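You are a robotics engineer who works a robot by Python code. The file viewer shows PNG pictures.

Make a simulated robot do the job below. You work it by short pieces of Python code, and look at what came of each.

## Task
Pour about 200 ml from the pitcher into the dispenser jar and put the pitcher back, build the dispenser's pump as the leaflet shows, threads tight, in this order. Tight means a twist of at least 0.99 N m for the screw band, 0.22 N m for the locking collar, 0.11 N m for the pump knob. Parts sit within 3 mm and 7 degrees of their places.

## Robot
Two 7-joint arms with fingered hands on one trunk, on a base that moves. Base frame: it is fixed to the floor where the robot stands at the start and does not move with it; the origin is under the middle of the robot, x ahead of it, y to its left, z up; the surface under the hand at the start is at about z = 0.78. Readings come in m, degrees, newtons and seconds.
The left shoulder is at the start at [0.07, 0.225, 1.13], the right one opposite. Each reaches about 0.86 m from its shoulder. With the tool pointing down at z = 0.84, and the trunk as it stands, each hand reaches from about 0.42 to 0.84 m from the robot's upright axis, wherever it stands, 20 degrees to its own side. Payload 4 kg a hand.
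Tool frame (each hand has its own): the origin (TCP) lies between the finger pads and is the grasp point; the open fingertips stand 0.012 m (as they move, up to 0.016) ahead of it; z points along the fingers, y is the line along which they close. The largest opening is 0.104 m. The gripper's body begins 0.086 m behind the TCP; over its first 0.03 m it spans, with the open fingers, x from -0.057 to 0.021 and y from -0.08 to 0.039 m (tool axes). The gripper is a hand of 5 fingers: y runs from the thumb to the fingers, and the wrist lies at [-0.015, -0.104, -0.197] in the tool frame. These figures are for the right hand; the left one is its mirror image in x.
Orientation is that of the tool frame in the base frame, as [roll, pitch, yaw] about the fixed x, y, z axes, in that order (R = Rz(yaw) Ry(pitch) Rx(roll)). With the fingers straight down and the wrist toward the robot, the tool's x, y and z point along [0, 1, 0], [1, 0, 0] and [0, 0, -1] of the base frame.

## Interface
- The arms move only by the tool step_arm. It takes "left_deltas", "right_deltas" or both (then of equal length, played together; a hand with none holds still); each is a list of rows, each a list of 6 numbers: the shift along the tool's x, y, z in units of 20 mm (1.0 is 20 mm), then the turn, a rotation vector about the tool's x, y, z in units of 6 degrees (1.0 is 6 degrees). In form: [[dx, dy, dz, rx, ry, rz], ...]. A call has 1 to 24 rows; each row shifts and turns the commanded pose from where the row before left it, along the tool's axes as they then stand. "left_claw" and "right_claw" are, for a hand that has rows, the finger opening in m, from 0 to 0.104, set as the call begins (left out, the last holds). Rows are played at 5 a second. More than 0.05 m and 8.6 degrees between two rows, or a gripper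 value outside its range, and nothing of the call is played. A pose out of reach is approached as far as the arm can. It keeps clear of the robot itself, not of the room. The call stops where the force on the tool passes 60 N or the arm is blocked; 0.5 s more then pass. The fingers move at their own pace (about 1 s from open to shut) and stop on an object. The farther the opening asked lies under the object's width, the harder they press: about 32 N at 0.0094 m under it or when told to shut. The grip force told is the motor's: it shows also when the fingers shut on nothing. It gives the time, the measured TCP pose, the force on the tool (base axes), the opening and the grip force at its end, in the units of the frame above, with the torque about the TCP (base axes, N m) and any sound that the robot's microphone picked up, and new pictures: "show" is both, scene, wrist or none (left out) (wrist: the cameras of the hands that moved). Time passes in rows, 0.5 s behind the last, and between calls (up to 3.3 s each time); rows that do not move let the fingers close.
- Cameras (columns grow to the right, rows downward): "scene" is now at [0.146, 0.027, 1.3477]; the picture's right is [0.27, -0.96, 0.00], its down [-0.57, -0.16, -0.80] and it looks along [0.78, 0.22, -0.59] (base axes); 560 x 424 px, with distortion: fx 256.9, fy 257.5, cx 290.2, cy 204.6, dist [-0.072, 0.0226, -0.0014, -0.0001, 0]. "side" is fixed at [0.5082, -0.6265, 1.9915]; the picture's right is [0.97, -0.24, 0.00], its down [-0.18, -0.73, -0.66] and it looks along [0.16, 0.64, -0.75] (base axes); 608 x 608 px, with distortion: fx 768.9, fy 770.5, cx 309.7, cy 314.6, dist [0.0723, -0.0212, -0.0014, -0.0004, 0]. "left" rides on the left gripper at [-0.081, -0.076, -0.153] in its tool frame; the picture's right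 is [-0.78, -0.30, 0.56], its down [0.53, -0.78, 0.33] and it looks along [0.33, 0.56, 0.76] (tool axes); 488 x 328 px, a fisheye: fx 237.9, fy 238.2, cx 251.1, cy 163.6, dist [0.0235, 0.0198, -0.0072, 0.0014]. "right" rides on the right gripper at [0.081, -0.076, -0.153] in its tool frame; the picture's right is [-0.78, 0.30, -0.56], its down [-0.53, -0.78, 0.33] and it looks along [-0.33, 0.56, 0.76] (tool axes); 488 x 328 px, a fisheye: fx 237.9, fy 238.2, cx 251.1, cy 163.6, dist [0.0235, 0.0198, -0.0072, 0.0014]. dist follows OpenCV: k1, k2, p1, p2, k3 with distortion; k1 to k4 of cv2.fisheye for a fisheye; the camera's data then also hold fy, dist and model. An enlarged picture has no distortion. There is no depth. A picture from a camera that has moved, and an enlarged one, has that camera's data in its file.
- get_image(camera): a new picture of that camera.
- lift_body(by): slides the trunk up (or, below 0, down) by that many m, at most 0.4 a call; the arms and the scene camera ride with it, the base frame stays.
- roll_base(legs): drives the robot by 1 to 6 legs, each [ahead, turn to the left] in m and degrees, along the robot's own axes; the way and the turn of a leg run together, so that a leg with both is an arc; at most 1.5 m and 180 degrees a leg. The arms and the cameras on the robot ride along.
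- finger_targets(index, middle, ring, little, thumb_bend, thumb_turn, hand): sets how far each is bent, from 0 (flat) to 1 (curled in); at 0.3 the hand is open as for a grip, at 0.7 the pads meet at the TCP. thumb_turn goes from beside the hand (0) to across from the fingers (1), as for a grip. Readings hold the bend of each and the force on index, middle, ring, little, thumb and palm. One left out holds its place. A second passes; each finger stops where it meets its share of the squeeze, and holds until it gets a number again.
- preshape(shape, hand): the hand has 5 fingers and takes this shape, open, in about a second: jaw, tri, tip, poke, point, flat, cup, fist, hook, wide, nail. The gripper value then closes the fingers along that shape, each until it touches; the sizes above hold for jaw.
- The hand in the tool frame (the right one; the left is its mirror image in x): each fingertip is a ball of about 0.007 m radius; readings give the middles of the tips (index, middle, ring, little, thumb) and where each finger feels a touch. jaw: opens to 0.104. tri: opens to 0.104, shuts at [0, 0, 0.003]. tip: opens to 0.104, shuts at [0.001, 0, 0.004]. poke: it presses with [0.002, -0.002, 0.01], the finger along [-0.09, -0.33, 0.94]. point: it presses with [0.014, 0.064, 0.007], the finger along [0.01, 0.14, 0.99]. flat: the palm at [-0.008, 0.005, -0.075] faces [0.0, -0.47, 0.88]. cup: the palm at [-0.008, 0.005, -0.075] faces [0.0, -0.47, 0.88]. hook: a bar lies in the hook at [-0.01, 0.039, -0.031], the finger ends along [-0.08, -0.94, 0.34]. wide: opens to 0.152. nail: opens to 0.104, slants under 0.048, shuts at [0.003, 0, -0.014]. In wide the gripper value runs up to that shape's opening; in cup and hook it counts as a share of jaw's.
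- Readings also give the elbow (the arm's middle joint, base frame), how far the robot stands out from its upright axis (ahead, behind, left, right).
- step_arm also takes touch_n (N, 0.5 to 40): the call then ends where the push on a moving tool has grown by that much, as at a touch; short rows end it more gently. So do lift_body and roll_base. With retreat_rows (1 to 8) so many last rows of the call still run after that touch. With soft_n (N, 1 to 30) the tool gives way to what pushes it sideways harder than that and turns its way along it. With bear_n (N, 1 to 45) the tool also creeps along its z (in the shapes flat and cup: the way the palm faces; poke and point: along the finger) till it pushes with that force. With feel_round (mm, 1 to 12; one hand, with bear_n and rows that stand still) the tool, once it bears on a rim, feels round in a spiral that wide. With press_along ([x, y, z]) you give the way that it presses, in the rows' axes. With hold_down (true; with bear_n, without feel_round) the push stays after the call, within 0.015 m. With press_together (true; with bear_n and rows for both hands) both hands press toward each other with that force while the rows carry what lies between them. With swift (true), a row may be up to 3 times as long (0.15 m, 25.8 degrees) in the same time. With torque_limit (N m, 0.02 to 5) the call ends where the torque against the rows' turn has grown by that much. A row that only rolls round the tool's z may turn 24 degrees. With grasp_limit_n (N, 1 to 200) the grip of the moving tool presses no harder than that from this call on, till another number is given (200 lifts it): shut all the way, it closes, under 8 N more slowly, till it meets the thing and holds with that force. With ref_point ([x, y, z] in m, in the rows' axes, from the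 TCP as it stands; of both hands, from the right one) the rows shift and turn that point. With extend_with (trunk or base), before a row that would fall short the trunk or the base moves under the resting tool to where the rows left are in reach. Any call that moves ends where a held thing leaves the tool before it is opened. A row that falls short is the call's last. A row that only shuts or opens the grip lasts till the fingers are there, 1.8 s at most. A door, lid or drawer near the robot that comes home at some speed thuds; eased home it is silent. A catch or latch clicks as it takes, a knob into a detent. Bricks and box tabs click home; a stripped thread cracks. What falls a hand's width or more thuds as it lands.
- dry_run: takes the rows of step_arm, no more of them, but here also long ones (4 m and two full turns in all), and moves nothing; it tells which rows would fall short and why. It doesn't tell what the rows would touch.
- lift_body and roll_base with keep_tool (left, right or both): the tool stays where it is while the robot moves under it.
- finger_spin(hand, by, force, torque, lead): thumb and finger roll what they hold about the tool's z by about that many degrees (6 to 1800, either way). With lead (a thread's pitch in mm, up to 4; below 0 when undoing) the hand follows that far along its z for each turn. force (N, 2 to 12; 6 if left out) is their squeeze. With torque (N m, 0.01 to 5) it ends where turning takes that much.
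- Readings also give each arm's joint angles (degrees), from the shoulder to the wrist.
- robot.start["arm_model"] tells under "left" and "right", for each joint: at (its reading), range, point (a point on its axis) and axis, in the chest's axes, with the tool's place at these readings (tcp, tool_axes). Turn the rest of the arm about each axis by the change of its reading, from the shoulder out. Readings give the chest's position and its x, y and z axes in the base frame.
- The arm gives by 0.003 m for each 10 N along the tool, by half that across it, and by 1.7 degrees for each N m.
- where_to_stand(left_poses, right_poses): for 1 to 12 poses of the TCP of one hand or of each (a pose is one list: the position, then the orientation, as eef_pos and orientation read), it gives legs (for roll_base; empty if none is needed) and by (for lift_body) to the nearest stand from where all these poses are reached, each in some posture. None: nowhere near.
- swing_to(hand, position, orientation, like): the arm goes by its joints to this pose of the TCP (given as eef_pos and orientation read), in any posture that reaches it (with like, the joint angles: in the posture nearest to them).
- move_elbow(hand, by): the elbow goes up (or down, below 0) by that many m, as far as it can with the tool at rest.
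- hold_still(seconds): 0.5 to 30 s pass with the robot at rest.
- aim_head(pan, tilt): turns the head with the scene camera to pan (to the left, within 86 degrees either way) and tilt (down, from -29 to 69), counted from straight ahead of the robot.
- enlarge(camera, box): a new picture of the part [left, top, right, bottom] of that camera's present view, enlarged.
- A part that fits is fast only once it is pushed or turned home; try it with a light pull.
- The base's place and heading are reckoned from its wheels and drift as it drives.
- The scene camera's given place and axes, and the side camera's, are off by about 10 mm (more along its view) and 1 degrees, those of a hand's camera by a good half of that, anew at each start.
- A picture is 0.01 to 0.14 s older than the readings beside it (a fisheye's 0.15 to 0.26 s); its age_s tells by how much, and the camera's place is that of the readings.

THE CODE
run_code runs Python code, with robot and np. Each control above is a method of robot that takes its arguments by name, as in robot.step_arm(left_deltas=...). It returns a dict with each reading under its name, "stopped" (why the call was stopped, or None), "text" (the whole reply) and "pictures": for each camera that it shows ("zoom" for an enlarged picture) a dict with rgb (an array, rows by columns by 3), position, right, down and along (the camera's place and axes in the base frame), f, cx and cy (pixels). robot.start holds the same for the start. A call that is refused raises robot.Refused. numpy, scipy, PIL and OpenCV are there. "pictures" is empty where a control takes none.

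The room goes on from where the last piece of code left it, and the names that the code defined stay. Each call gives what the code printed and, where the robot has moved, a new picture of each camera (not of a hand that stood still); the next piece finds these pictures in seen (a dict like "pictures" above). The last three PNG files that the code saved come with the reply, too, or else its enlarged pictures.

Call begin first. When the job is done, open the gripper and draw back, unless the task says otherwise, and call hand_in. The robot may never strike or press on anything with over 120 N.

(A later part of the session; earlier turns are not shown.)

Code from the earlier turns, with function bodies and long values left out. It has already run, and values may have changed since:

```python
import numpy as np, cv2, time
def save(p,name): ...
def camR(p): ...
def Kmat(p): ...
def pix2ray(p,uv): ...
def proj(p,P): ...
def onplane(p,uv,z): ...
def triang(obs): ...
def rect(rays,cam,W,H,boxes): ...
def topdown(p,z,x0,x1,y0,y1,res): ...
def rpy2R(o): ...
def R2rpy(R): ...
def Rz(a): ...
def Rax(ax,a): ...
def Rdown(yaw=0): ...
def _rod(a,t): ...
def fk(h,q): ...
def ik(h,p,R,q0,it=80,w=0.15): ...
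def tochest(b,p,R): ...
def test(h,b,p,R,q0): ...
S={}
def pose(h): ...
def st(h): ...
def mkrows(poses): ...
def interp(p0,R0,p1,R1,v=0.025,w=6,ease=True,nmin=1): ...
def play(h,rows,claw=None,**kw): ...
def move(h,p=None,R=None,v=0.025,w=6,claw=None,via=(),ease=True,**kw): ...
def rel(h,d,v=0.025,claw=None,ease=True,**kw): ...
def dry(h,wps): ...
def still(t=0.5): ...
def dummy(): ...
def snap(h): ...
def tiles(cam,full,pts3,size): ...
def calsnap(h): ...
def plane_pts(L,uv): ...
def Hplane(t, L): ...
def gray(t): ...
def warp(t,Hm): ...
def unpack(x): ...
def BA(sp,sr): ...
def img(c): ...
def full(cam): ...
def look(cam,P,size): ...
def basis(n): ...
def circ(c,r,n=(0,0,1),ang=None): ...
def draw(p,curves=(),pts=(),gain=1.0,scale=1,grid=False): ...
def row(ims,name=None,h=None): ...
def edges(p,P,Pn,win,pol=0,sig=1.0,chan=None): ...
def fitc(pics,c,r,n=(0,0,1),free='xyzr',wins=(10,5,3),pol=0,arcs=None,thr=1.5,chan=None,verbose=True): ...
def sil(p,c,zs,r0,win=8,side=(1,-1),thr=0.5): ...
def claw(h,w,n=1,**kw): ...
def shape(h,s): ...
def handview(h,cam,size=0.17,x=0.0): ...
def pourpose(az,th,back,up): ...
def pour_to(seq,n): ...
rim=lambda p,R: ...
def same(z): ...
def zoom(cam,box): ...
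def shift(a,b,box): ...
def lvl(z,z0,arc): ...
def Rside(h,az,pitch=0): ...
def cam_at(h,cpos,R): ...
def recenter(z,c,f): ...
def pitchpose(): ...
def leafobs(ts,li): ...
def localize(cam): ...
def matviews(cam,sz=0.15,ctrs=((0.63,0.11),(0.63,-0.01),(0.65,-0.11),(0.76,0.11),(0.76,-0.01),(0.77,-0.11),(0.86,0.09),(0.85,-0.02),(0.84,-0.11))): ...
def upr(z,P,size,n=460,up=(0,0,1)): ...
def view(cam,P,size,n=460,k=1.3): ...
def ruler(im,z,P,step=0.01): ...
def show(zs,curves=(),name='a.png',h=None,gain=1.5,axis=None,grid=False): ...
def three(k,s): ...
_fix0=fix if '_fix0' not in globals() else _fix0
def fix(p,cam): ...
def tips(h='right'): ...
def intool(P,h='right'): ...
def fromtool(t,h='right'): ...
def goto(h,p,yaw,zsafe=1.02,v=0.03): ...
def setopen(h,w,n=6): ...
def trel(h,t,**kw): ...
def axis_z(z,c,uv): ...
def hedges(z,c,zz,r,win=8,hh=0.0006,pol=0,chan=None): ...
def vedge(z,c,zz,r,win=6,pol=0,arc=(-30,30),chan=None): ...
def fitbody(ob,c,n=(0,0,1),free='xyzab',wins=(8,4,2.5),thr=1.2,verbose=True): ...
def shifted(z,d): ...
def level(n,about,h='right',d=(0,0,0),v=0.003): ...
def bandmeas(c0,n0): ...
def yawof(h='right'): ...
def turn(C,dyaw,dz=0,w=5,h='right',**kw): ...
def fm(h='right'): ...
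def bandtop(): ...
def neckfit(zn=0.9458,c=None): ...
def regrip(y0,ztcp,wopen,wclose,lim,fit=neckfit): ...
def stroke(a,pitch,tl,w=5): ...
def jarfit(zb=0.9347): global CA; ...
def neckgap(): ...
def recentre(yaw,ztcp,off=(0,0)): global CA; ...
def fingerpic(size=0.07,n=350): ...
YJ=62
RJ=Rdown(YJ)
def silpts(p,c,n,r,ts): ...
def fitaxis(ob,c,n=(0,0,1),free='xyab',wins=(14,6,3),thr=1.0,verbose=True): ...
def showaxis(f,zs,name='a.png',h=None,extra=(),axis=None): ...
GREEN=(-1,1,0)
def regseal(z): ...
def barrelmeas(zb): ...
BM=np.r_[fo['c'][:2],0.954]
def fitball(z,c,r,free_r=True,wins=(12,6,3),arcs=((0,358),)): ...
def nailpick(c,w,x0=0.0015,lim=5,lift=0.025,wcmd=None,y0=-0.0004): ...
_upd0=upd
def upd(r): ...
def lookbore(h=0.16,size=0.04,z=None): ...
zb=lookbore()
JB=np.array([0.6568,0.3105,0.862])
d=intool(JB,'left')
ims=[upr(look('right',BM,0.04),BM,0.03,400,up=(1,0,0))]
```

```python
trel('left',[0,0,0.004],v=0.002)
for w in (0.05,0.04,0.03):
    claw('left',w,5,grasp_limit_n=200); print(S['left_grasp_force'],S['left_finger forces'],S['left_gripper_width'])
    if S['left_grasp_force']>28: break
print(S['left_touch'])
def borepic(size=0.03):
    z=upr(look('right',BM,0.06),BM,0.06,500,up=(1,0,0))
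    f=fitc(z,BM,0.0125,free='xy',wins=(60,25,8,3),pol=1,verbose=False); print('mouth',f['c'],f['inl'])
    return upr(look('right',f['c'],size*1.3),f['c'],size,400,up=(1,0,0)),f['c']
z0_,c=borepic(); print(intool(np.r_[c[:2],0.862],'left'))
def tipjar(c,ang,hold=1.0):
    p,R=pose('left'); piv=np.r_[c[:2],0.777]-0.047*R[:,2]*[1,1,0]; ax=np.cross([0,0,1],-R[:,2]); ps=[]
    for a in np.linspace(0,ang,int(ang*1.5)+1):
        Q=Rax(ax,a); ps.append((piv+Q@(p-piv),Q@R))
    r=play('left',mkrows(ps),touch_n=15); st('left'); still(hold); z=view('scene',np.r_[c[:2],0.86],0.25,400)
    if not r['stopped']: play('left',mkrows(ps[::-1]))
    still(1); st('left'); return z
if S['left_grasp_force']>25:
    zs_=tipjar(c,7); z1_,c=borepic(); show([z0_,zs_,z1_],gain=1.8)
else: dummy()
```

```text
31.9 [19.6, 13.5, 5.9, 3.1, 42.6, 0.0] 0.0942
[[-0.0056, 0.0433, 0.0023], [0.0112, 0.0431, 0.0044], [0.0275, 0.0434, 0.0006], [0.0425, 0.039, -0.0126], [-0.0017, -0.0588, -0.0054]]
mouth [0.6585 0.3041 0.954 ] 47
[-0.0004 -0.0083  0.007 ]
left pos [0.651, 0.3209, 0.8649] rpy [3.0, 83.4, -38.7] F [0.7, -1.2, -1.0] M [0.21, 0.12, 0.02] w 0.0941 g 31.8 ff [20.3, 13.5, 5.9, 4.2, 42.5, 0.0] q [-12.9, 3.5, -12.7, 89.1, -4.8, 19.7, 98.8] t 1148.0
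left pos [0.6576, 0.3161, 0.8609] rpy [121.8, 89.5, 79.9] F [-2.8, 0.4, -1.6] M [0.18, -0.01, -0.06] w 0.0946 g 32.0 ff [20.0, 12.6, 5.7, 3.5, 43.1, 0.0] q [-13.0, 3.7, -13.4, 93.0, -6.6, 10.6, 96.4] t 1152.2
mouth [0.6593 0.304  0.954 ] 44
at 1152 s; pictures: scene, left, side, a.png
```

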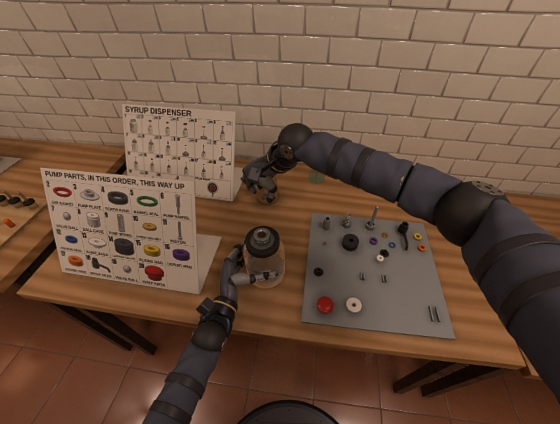

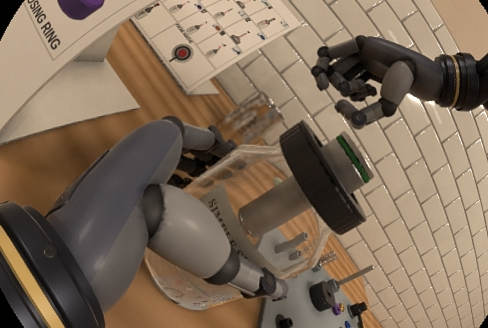

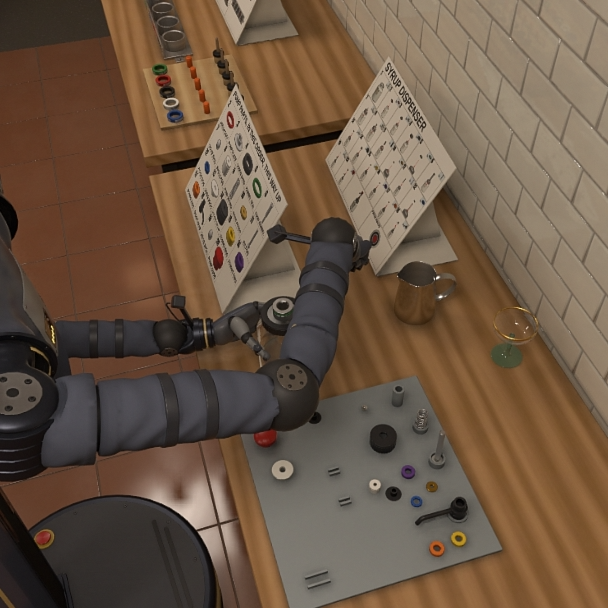

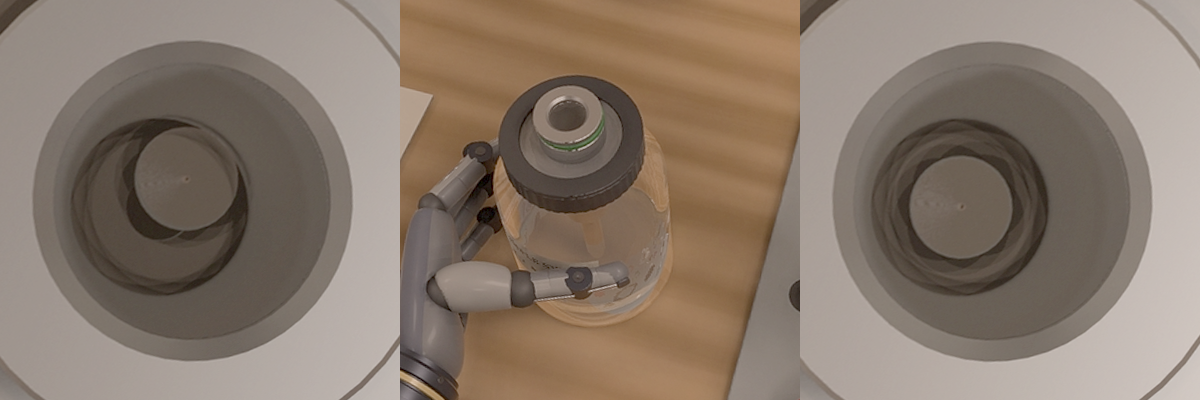

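```python
import inspect
for h in ('left','right'): st(h)
names=['move','rel','trel','goto','claw','nailpick','view','look','show','fitc','lookbore','borepic','regseal','play','mkrows','turn','jarfit','fitball','still','level','fitaxis','showaxis']
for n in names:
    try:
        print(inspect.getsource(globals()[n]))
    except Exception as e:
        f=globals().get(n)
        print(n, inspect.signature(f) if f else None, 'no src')
```

```text
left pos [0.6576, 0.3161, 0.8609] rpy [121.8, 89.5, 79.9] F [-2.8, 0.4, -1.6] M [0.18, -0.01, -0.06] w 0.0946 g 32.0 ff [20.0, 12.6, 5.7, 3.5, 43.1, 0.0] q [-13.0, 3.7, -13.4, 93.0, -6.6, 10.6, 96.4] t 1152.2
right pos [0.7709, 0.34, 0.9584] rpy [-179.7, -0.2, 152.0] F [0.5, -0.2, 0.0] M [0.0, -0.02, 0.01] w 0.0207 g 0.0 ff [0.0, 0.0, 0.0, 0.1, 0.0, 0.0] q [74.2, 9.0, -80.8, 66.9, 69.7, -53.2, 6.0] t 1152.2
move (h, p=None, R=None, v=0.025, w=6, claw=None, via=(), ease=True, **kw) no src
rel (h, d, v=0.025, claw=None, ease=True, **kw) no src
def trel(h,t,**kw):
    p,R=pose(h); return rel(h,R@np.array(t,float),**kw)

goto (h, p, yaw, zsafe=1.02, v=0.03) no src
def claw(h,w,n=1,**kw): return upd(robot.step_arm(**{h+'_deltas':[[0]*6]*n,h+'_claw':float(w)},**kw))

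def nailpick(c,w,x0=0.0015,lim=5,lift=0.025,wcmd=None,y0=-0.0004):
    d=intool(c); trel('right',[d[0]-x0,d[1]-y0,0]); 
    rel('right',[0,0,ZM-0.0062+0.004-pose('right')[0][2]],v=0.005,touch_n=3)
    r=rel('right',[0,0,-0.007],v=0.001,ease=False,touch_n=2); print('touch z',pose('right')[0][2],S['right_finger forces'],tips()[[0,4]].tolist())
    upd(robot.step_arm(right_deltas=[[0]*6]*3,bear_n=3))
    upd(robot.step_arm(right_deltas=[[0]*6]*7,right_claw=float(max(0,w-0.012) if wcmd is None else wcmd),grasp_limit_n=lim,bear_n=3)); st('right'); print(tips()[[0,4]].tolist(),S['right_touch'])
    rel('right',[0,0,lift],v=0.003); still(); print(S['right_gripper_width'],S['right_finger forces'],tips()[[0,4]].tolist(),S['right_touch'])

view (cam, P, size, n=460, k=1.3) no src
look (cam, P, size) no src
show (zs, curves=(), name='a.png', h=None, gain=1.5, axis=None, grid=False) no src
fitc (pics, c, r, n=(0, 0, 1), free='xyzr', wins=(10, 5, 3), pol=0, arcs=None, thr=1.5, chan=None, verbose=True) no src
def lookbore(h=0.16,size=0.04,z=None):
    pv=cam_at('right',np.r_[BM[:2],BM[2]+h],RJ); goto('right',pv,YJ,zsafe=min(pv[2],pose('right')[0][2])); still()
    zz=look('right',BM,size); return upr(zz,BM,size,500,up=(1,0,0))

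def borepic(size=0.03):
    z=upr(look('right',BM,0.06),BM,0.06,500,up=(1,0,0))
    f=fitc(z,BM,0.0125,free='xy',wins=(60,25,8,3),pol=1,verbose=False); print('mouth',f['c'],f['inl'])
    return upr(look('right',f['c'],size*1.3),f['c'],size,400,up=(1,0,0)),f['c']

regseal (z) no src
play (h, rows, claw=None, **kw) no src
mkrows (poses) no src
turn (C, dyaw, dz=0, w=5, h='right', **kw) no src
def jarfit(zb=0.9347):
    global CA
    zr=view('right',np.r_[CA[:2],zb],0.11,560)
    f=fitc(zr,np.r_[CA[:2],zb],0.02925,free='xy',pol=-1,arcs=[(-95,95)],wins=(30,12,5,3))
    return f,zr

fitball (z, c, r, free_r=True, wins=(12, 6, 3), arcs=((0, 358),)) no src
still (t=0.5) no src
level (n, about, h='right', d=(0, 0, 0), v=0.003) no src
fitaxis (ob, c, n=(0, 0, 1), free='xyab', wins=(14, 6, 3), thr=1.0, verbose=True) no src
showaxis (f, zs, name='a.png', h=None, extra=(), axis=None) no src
at 1152 s; pictures: none, as the robot has not moved
```

```python
from PIL import Image
a=robot.get_image(camera='scene')['pictures']['scene']; b=robot.get_image(camera='side')['pictures']['side']
Image.fromarray(a['rgb']).resize((1120,848),Image.LANCZOS).save('a.png')
Image.fromarray(b['rgb']).resize((912,912),Image.LANCZOS).save('b.png')
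print(robot.start.keys())
print([k for k in S.keys()])
import os; print(sorted(os.listdir('.')))
```

```text
dict_keys(['stopped', 'text', 'clock', 'left_eef_pos', 'left_orientation', 'left_wrist_force', 'left_moment', 'left_gripper_width', 'left_grasp_force', 'left_shape', 'left_bend', 'left_finger forces', 'left_fingertips', 'left_joint angles', 'left_elbow', 'right_eef_pos', 'right_orientation', 'right_wrist_force', 'right_moment', 'right_gripper_width', 'right_grasp_force', 'right_shape', 'right_bend', 'right_finger forces', 'right_fingertips', 'right_joint angles', 'right_elbow', 'trunk travel left (down, up)', 'robot x, y, heading', 'stands out', 'chest position', 'chest axes', 'head pan, tilt', 'pictures', 'arm_model'])
['stopped', 'text', 'clock', 'left_eef_pos', 'left_orientation', 'left_wrist_force', 'left_moment', 'left_gripper_width', 'left_grasp_force', 'left_shape', 'left_bend', 'left_finger forces', 'left_fingertips', 'left_joint angles', 'left_elbow', 'right_eef_pos', 'right_orientation', 'right_wrist_force', 'right_moment', 'right_gripper_width', 'right_grasp_force', 'right_shape', 'right_bend', 'right_finger forces', 'right_fingertips', 'right_joint angles', 'right_elbow', 'trunk travel left (down, up)', 'robot x, y, heading', 'stands out', 'chest position', 'chest axes', 'head pan, tilt', 'left_mean force', 'right_mean force', "right joints allow a turn about the tool's z of", "left joints allow a turn about the tool's z of", 'right_touch', 'stopped in row 13 (right hand)', 'stopped in row 14 (right hand)', 'stopped in row 12 (right hand)', 'stopped in row 5 (right hand)', 'left_touch', 'stopped in row 18 (right hand)', 'stopped in row 7 (left hand)', 'stopped in row 7 (right hand)', 'stopped in row 10 (right hand)', 'stopped in row 8 (right hand)', 'heard']
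['.link', '.mark', '.new', '.shown', 'a.png', 'b.png', 'c.png', 'cal.pkl', 'lib0.py', 'lib1.py', 'lib10.py', 'lib11.py', 'lib2.py', 'lib3.py', 'lib4.py', 'lib5.py', 'lib6.py', 'lib7.py', 'lib8.py', 'lib9.py', 'now.json', 'pics', 'printed.txt', 'z.png']
at 1152 s; pictures: a.png, b.png
```

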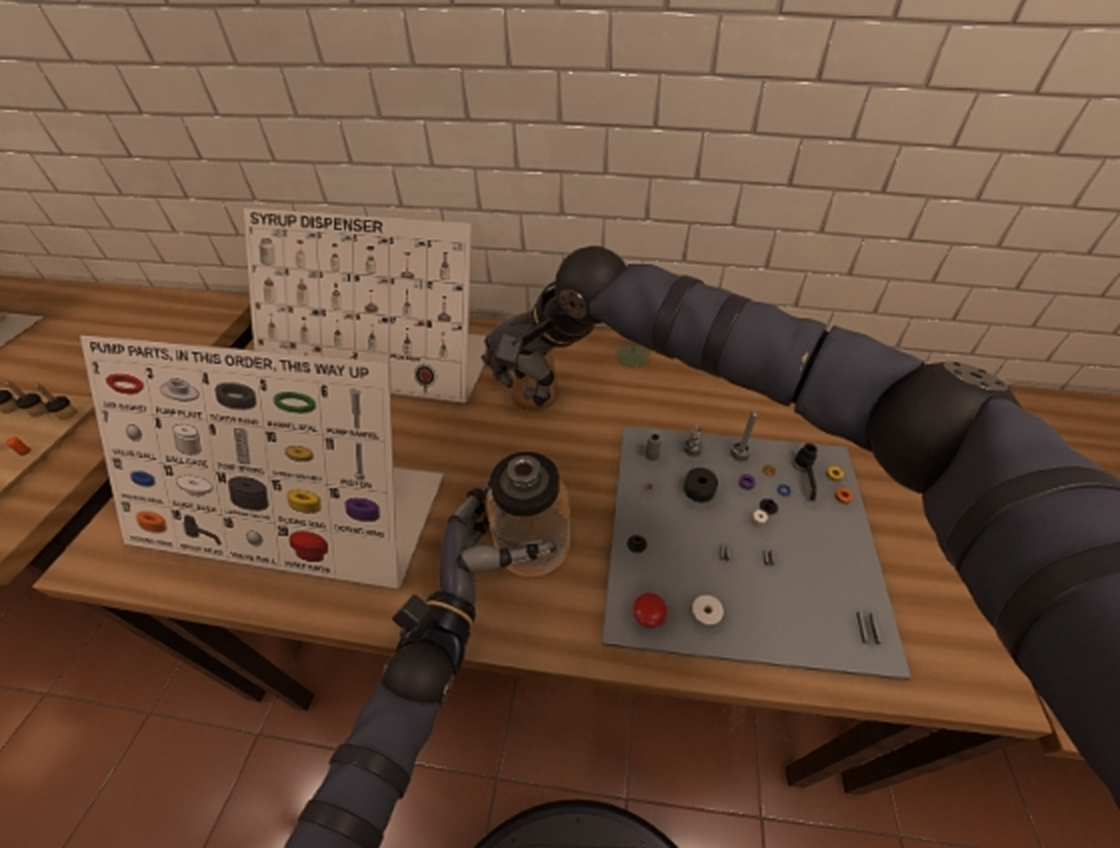

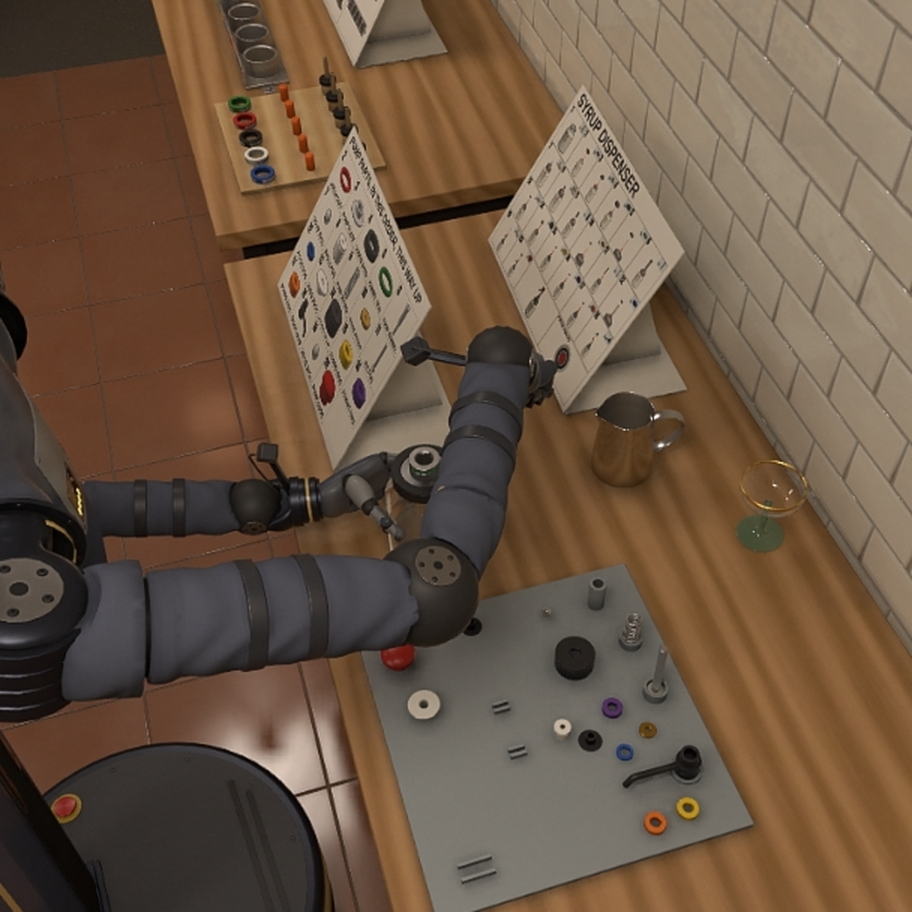

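```python
claw('left',0.152,8); trel('left',[0,0,-0.012],v=0.004); still(); st('left')
z,c=borepic()
zl=view('left',np.r_[c[:2],0.93],0.14,500); zs=view('scene',np.r_[c[:2],0.87],0.2,500)
show([z,zl,zs])
```

```text
left pos [0.6496, 0.3229, 0.8612] rpy [104.6, 89.9, 62.6] F [0.7, 0.8, -0.7] M [-0.02, -0.03, -0.01] w 0.1521 g 0.1 ff [0.1, 0.1, 0.1, 0.0, 0.0, 0.1] q [-14.3, 4.9, -13.1, 94.2, -5.9, 10.9, 97.0] t 1156.8
mouth [0.6588 0.3051 0.954 ] 47
at 1157 s; pictures: scene, left, side, a.png
```

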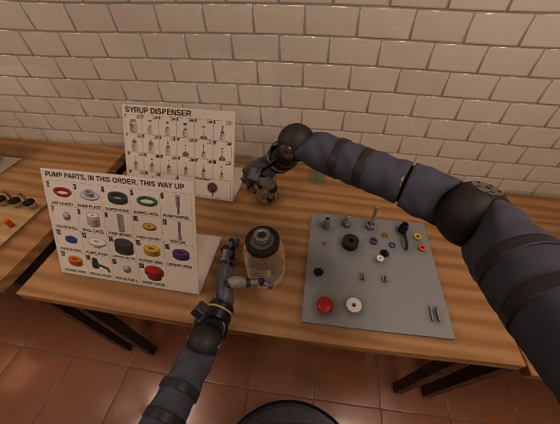

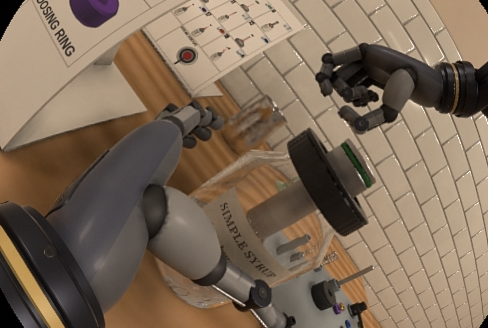

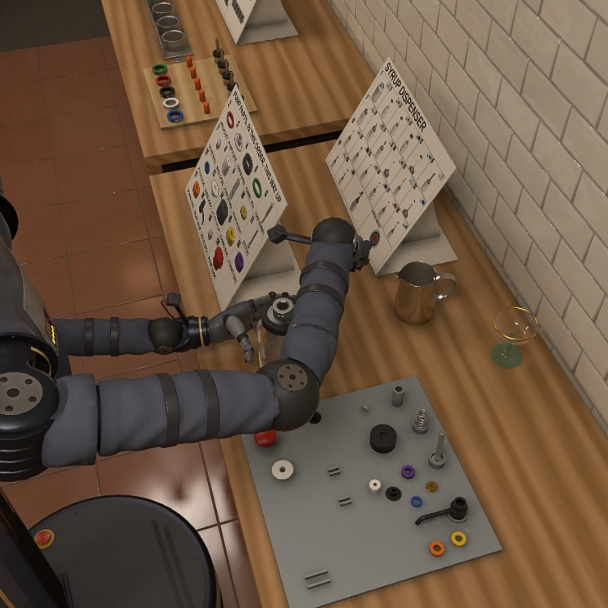

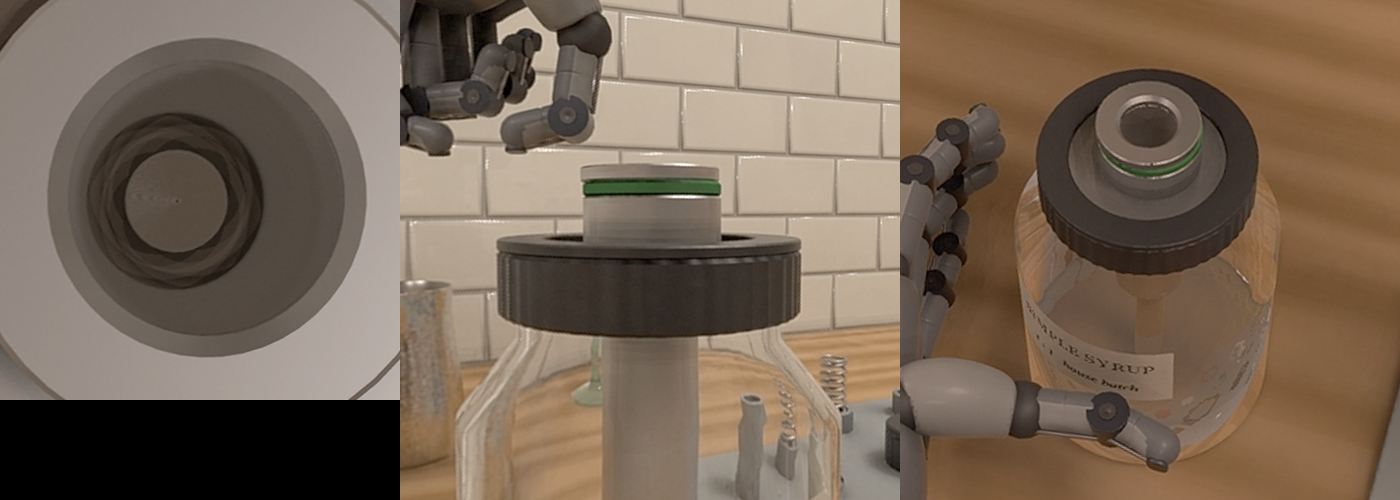

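```python
BM=np.r_[c[:2],0.954]
zr=upr(look('right',BM,0.1),BM,0.1,600,up=(1,0,0))
f1=fitc(zr,BM,0.0125,free='xy',wins=(20,8,3),pol=1); f2=fitc(zr,BM,0.0188,free='xyr',wins=(10,5,3),pol=-1)
f3=fitc(zr,np.r_[BM[:2],0.9347],0.02925,free='xy',wins=(20,8,3),pol=-1)
off,rr,l=hedges(zl,BM,0.948,0.019,win=20,chan=GREEN,pol=-1); print('left cam offset',off,rr,l)
BM=f1['c'].copy(); CA=f3['c'].copy(); SE=np.r_[BM[:2],0.9502]
def unwrap(p,c,r=0.052,a=(90,270),z=(0.79,0.89),k=5):
    A,Z=np.meshgrid(np.radians(np.arange(a[0],a[1],1/k)),np.arange(z[1],z[0],-0.0009/k))
    P=np.stack([c[0]+r*np.cos(A),c[1]+r*np.sin(A),Z],-1); uv=proj(p,P.reshape(-1,3)).reshape(*A.shape,2).astype(np.float32)
    im=cv2.remap(p['rgb'],uv[...,0],uv[...,1],cv2.INTER_CUBIC); im=np.ascontiguousarray((255*(im/255.)**(1/1.4)).astype(np.uint8))
    for t in range(a[0],a[1],10): cv2.line(im,((t-a[0])*k,0),((t-a[0])*k,8),(255,255,0),1); cv2.putText(im,str(t),((t-a[0])*k-10,20),0,0.35,(255,255,0),1)
    return im
L=look('left',np.r_[CA[:2],0.85],0.16); Sc=look('scene',np.r_[CA[:2],0.85],0.18)
s0=_fix0(robot.start['pictures']['scene'],'scene')
save(np.vstack([unwrap(L,CA,z=(0.81,0.88)),unwrap(Sc,CA,z=(0.81,0.88)),unwrap(s0,[0.651,0.3255],z=(0.81,0.88))]),'a.png')
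print(sorted(os.listdir('pics'))[:20])
```

```text
circle c [0.6596 0.3044 0.954 ] r 12.50 tilt [0. 0.] inl 52/75 med 0.38
circle c [0.6591 0.3049 0.954 ] r 18.69 tilt [0. 0.] inl 126/179 med 0.49
circle c [0.6582 0.3046 0.9347] r 29.25 tilt [0. 0.] inl 55/84 med 0.53
left cam offset 0.0005503788893884788 0.01865779031350137 [-0.3373 -0.9414  0.    ]
['000_left.json', '000_left.png', '000_right.json', '000_right.png', '000_scene.json', '000_scene.png', '000_side.json', '000_side.png', '001_left.json', '001_left.png', '001_right.json', '001_right.png', '001_scene.json', '001_scene.png', '001_side.json', '001_side.png', '002_zoom.json', '002_zoom.png', '003_zoom.json', '003_zoom.png']
at 1157 s; pictures: a.png
```

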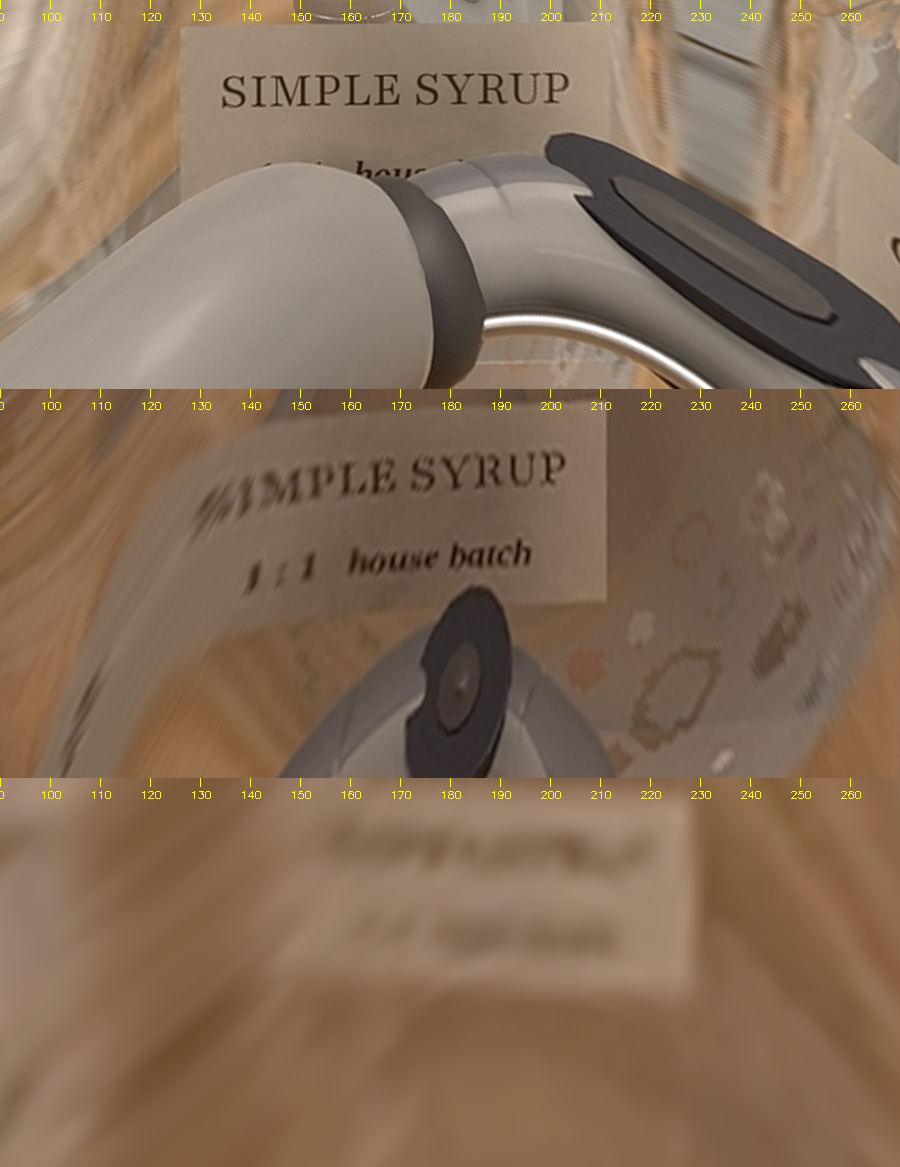

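```python
f=full('right'); save(cv2.resize(f['rgb'],None,fx=2,fy=2,interpolation=cv2.INTER_CUBIC),'a.png')
import json,glob
zs=sorted(glob.glob('pics/*_zoom.png')); print(len(zs))
th=[]
for n in zs[:40]:
    im=cv2.imread(n)[...,::-1]; im=cv2.resize(im,(160,120),interpolation=cv2.INTER_AREA).copy(); cv2.putText(im,n[5:8],(2,12),0,0.45,(255,255,0),1); th.append(im)
save(np.vstack([np.hstack(th[i:i+8]) for i in range(0,40,8)]),'b.png')
```

```text
378
at 1157 s; pictures: a.png, b.png
```

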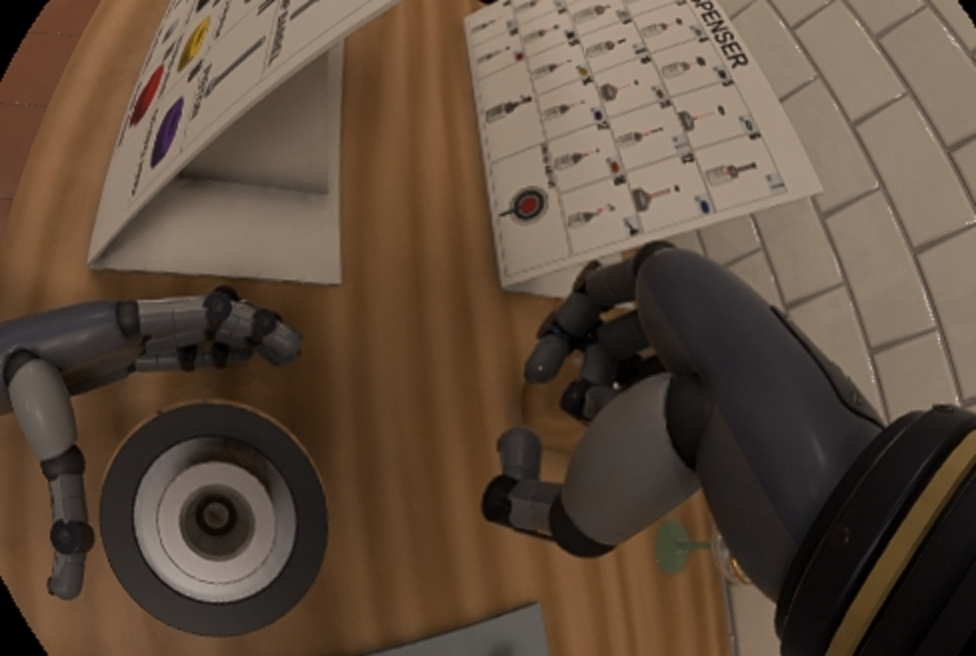

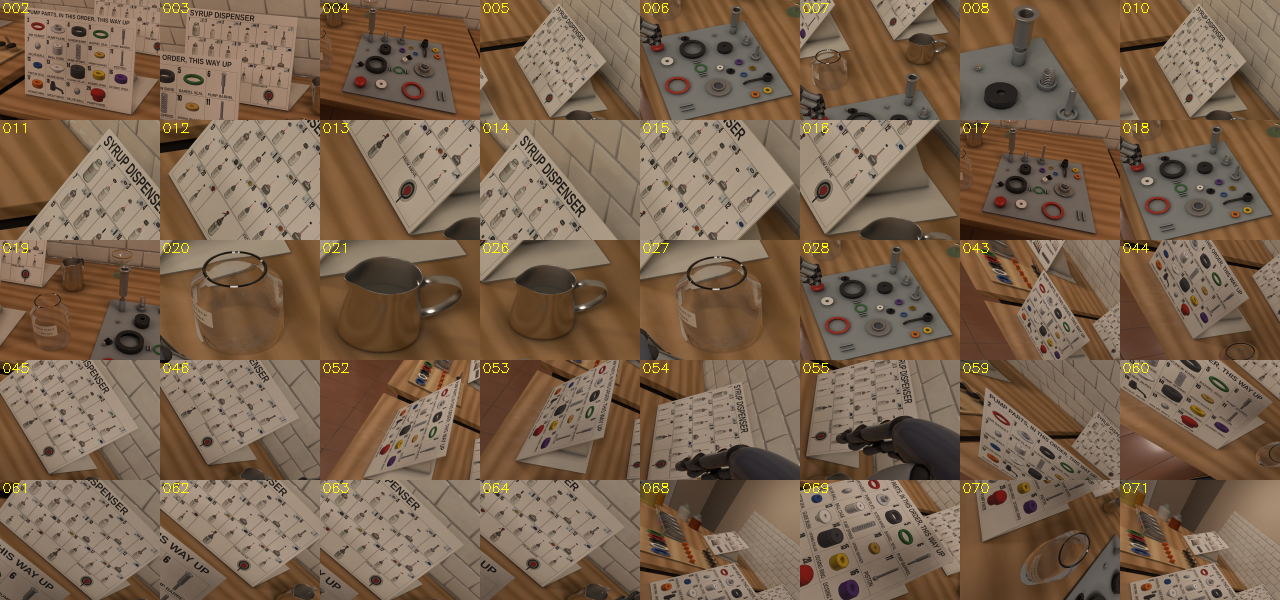

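```python
th=[]
for n in zs[40:88]:
    im=cv2.imread(n)[...,::-1]; im=cv2.resize(im,(160,120),interpolation=cv2.INTER_AREA).copy(); cv2.putText(im,n[5:8],(2,12),0,0.45,(255,255,0),1); th.append(im)
save(np.vstack([np.hstack(th[i:i+8]) for i in range(0,48,8)]),'b.png')
```

```text
at 1157 s; pictures: b.png
```

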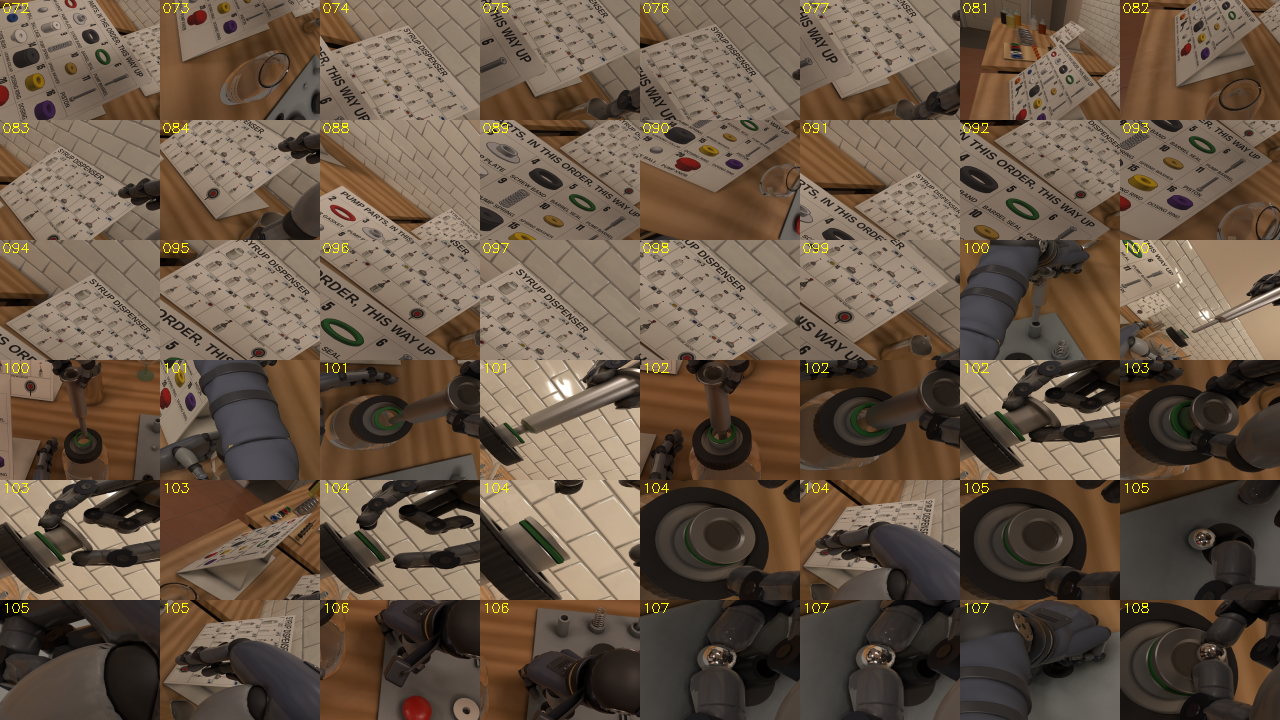

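```python
f=full('right')
# plane of leaflet 2: triangulate three corners with the side camera
sd=full('side'); 
c_br=triang([(f,(252,143)),(sd,(377,273))]); c_tr=triang([(f,(410.5,94.5)),(sd,(455,168))]); c_bl=triang([(f,(232.5,8.5)),(sd,(326,161))])
print(c_br,c_tr,c_bl)
O=c_bl[0]; U=c_br[0]-O; V=c_tr[0]-c_br[0]
def rect(p,u0,u1,v0,v1,k=5000):
    uu,vv=np.meshgrid(np.arange(u0,u1,1/(k*np.linalg.norm(U))),np.arange(v1,v0,-1/(k*np.linalg.norm(V))))
    P=O+uu[...,None]*U+vv[...,None]*V; uv=proj(p,P.reshape(-1,3)).reshape(*uu.shape,2).astype(np.float32)
    return (255*(cv2.remap(p['rgb'],uv[...,0],uv[...,1],cv2.INTER_CUBIC)/255.)**(1/1.5)).astype(np.uint8)
ims=[]
for v0,v1 in ((0.45,0.7),(0.22,0.47),(0,0.25)):
    r_=[]
    for u0,u1 in ((0,0.34),(0.34,0.67),(0.67,1.0)):
        P=O+(u0+u1)/2*U+(v0+v1)/2*V; r_.append(rect(look('right',P,0.11),u0,u1,v0,v1))
    ims.append(row(r_))
save(np.vstack(ims),'a.png')
```

```text
(array([0.9035, 0.4949, 0.7857]), [0.0017727556582531221, 0.0017727556582530267]) (array([1.0492, 0.4974, 1.0433]), [0.0007330013615407203, 0.0007330013615406871]) (array([0.8897, 0.9019, 0.7908]), [0.0019399782797666968, 0.0019399782797667792])
at 1157 s; pictures: none, as the robot has not moved
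```

View a.png

```text
The path a.png is not an absolute path, it should start with `/`. Maybe you meant /a.png?
```

```python
im=np.vstack(ims); print(im.shape,os.getcwd())
save(cv2.resize(im,None,fx=0.65,fy=0.65,interpolation=cv2.INTER_AREA),'a.png')
```

```text
(1110, 2039, 3) /workdir/runs/start0
at 1157 s; pictures: a.png
```

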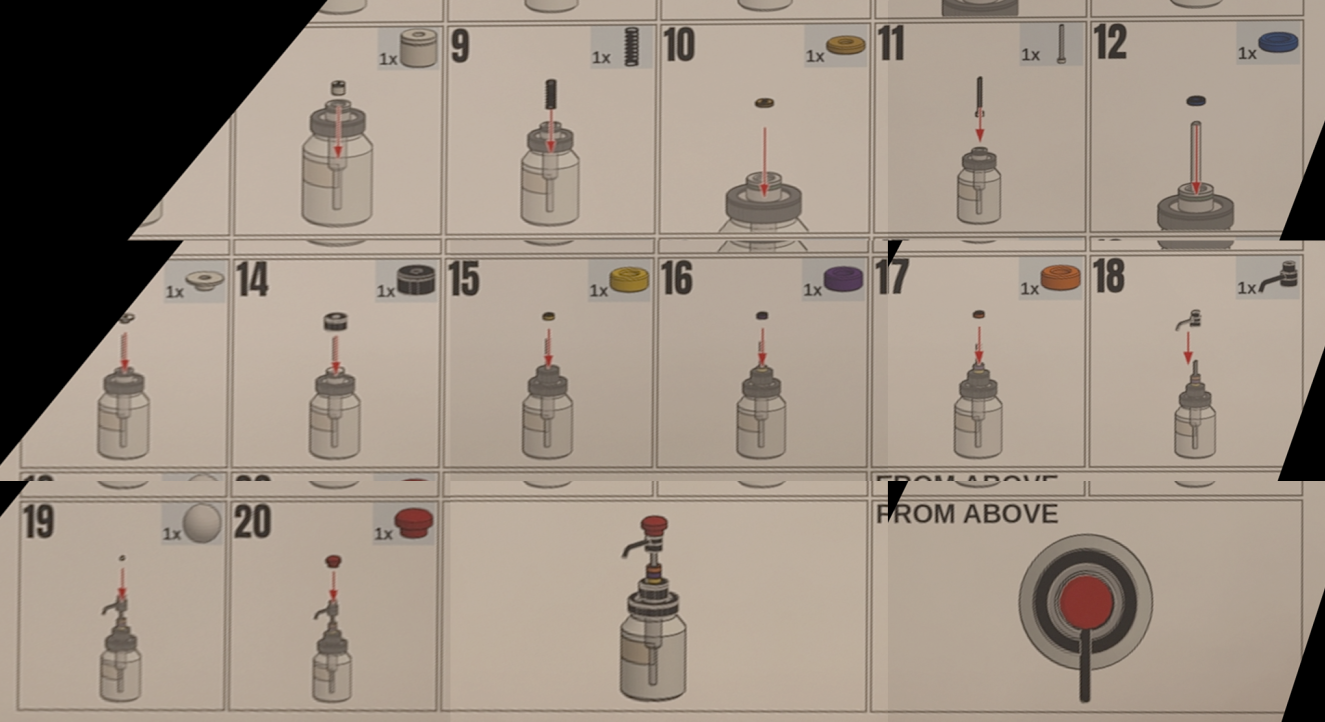

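```python
rel('right',[0,0,0.04]); goto('right',[0.80,0.03,0.95],62,zsafe=0.999); still(); st('right')
P0={'cage':(0.750,-0.005,0.797),'washer':(0.848,-0.026,0.79),'blue':(0.812,-0.047,0.791),'purple':(0.815,0.010,0.793),'collar':(0.791,0.081,0.80),'spring':(0.866,0.093,0.815),'piston':(0.870,0.017,0.84),'head':(0.85,-0.08,0.81),'yellow':(0.858,-0.128,0.793),'orange':(0.816,-0.136,0.793),'bush':(0.601,0.064,0.795),'knob':(0.584,0.135,0.80)}
SZ={'collar':0.07,'spring':0.08,'piston':0.13,'head':0.12,'bush':0.055,'knob':0.06}
V1={}
for k,P in P0.items():
    try: V1[k]=view('right',P,SZ.get(k,0.04),340)
    except Exception as e: print(k,e)
ks=list(V1); save(np.vstack([row([draw(V1[k],gain=1.6) for k in ks[i:i+4]]) for i in range(0,12,4)]),'a.png')
```

```text
right pos [0.8011, 0.0282, 0.9511] rpy [179.9, 0.2, 152.1] F [-0.8, 0.5, -0.4] M [0.03, 0.03, 0.02] w 0.0207 g 0.0 ff [0.1, 0.0, 0.0, 0.1, 0.1, 0.0] q [65.7, 51.1, -71.6, 85.6, 89.6, -53.2, -24.7] t 1162.4
at 1162 s; pictures: scene, right, side, a.png
```

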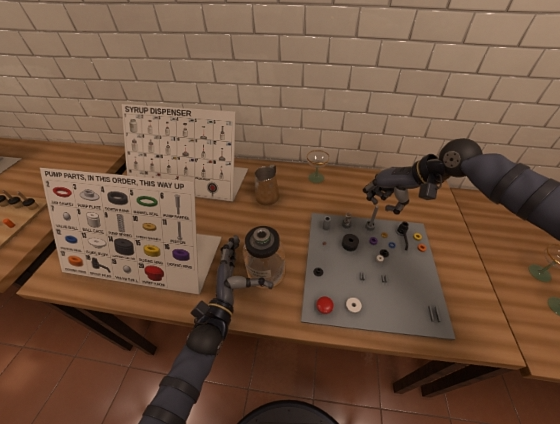

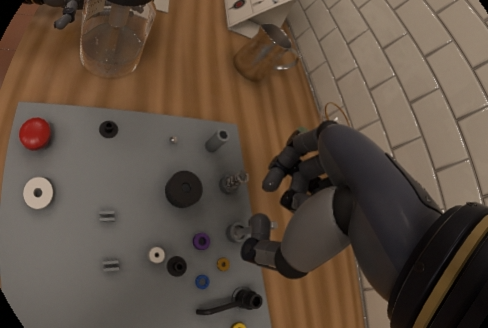

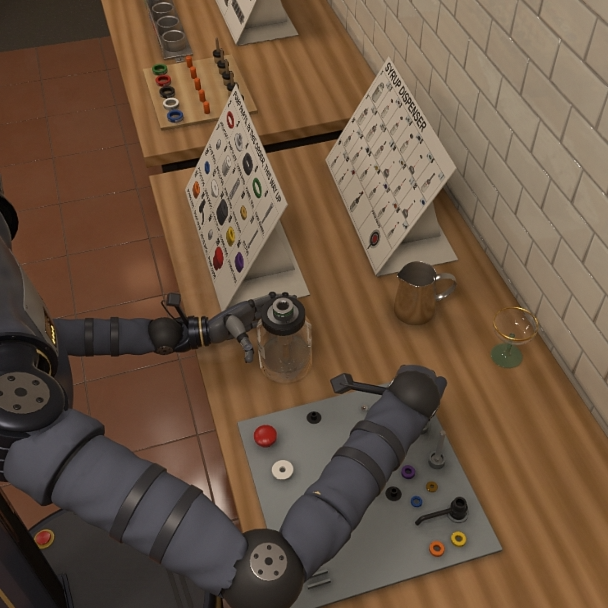

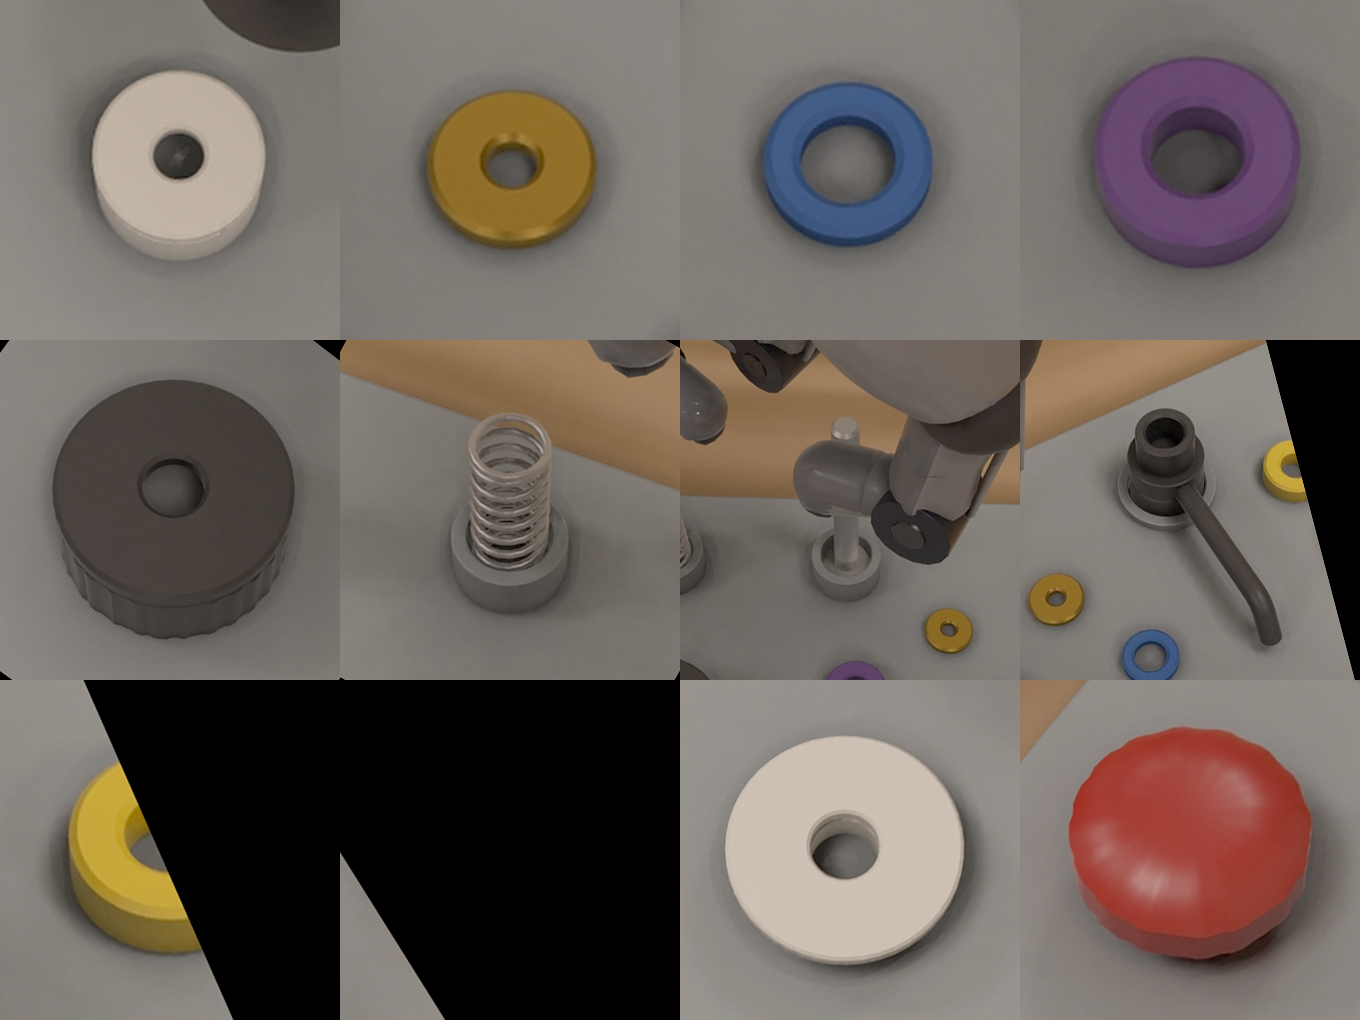

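```python
goto('right',[0.70,-0.16,0.85],10,zsafe=0.95); still(); st('right')
V2={}
for k,P in P0.items():
    V2[k]=view('right',P,SZ.get(k,0.04),340)
save(np.vstack([row([draw(V2[k],gain=1.6) for k in ks[i:i+4]]) for i in range(0,12,4)]),'a.png')
```

```text
right pos [0.699, -0.1594, 0.8482] rpy [-180.0, -0.3, 99.9] F [0.7, 1.0, -1.2] M [0.0, 0.0, 0.01] w 0.0207 g 0.0 ff [0.0, 0.0, 0.0, 0.0, 0.0, 0.1] q [45.5, 80.0, -78.8, 109.7, 35.3, -35.4, 58.3] t 1166.8
at 1167 s; pictures: scene, right, side, a.png
```

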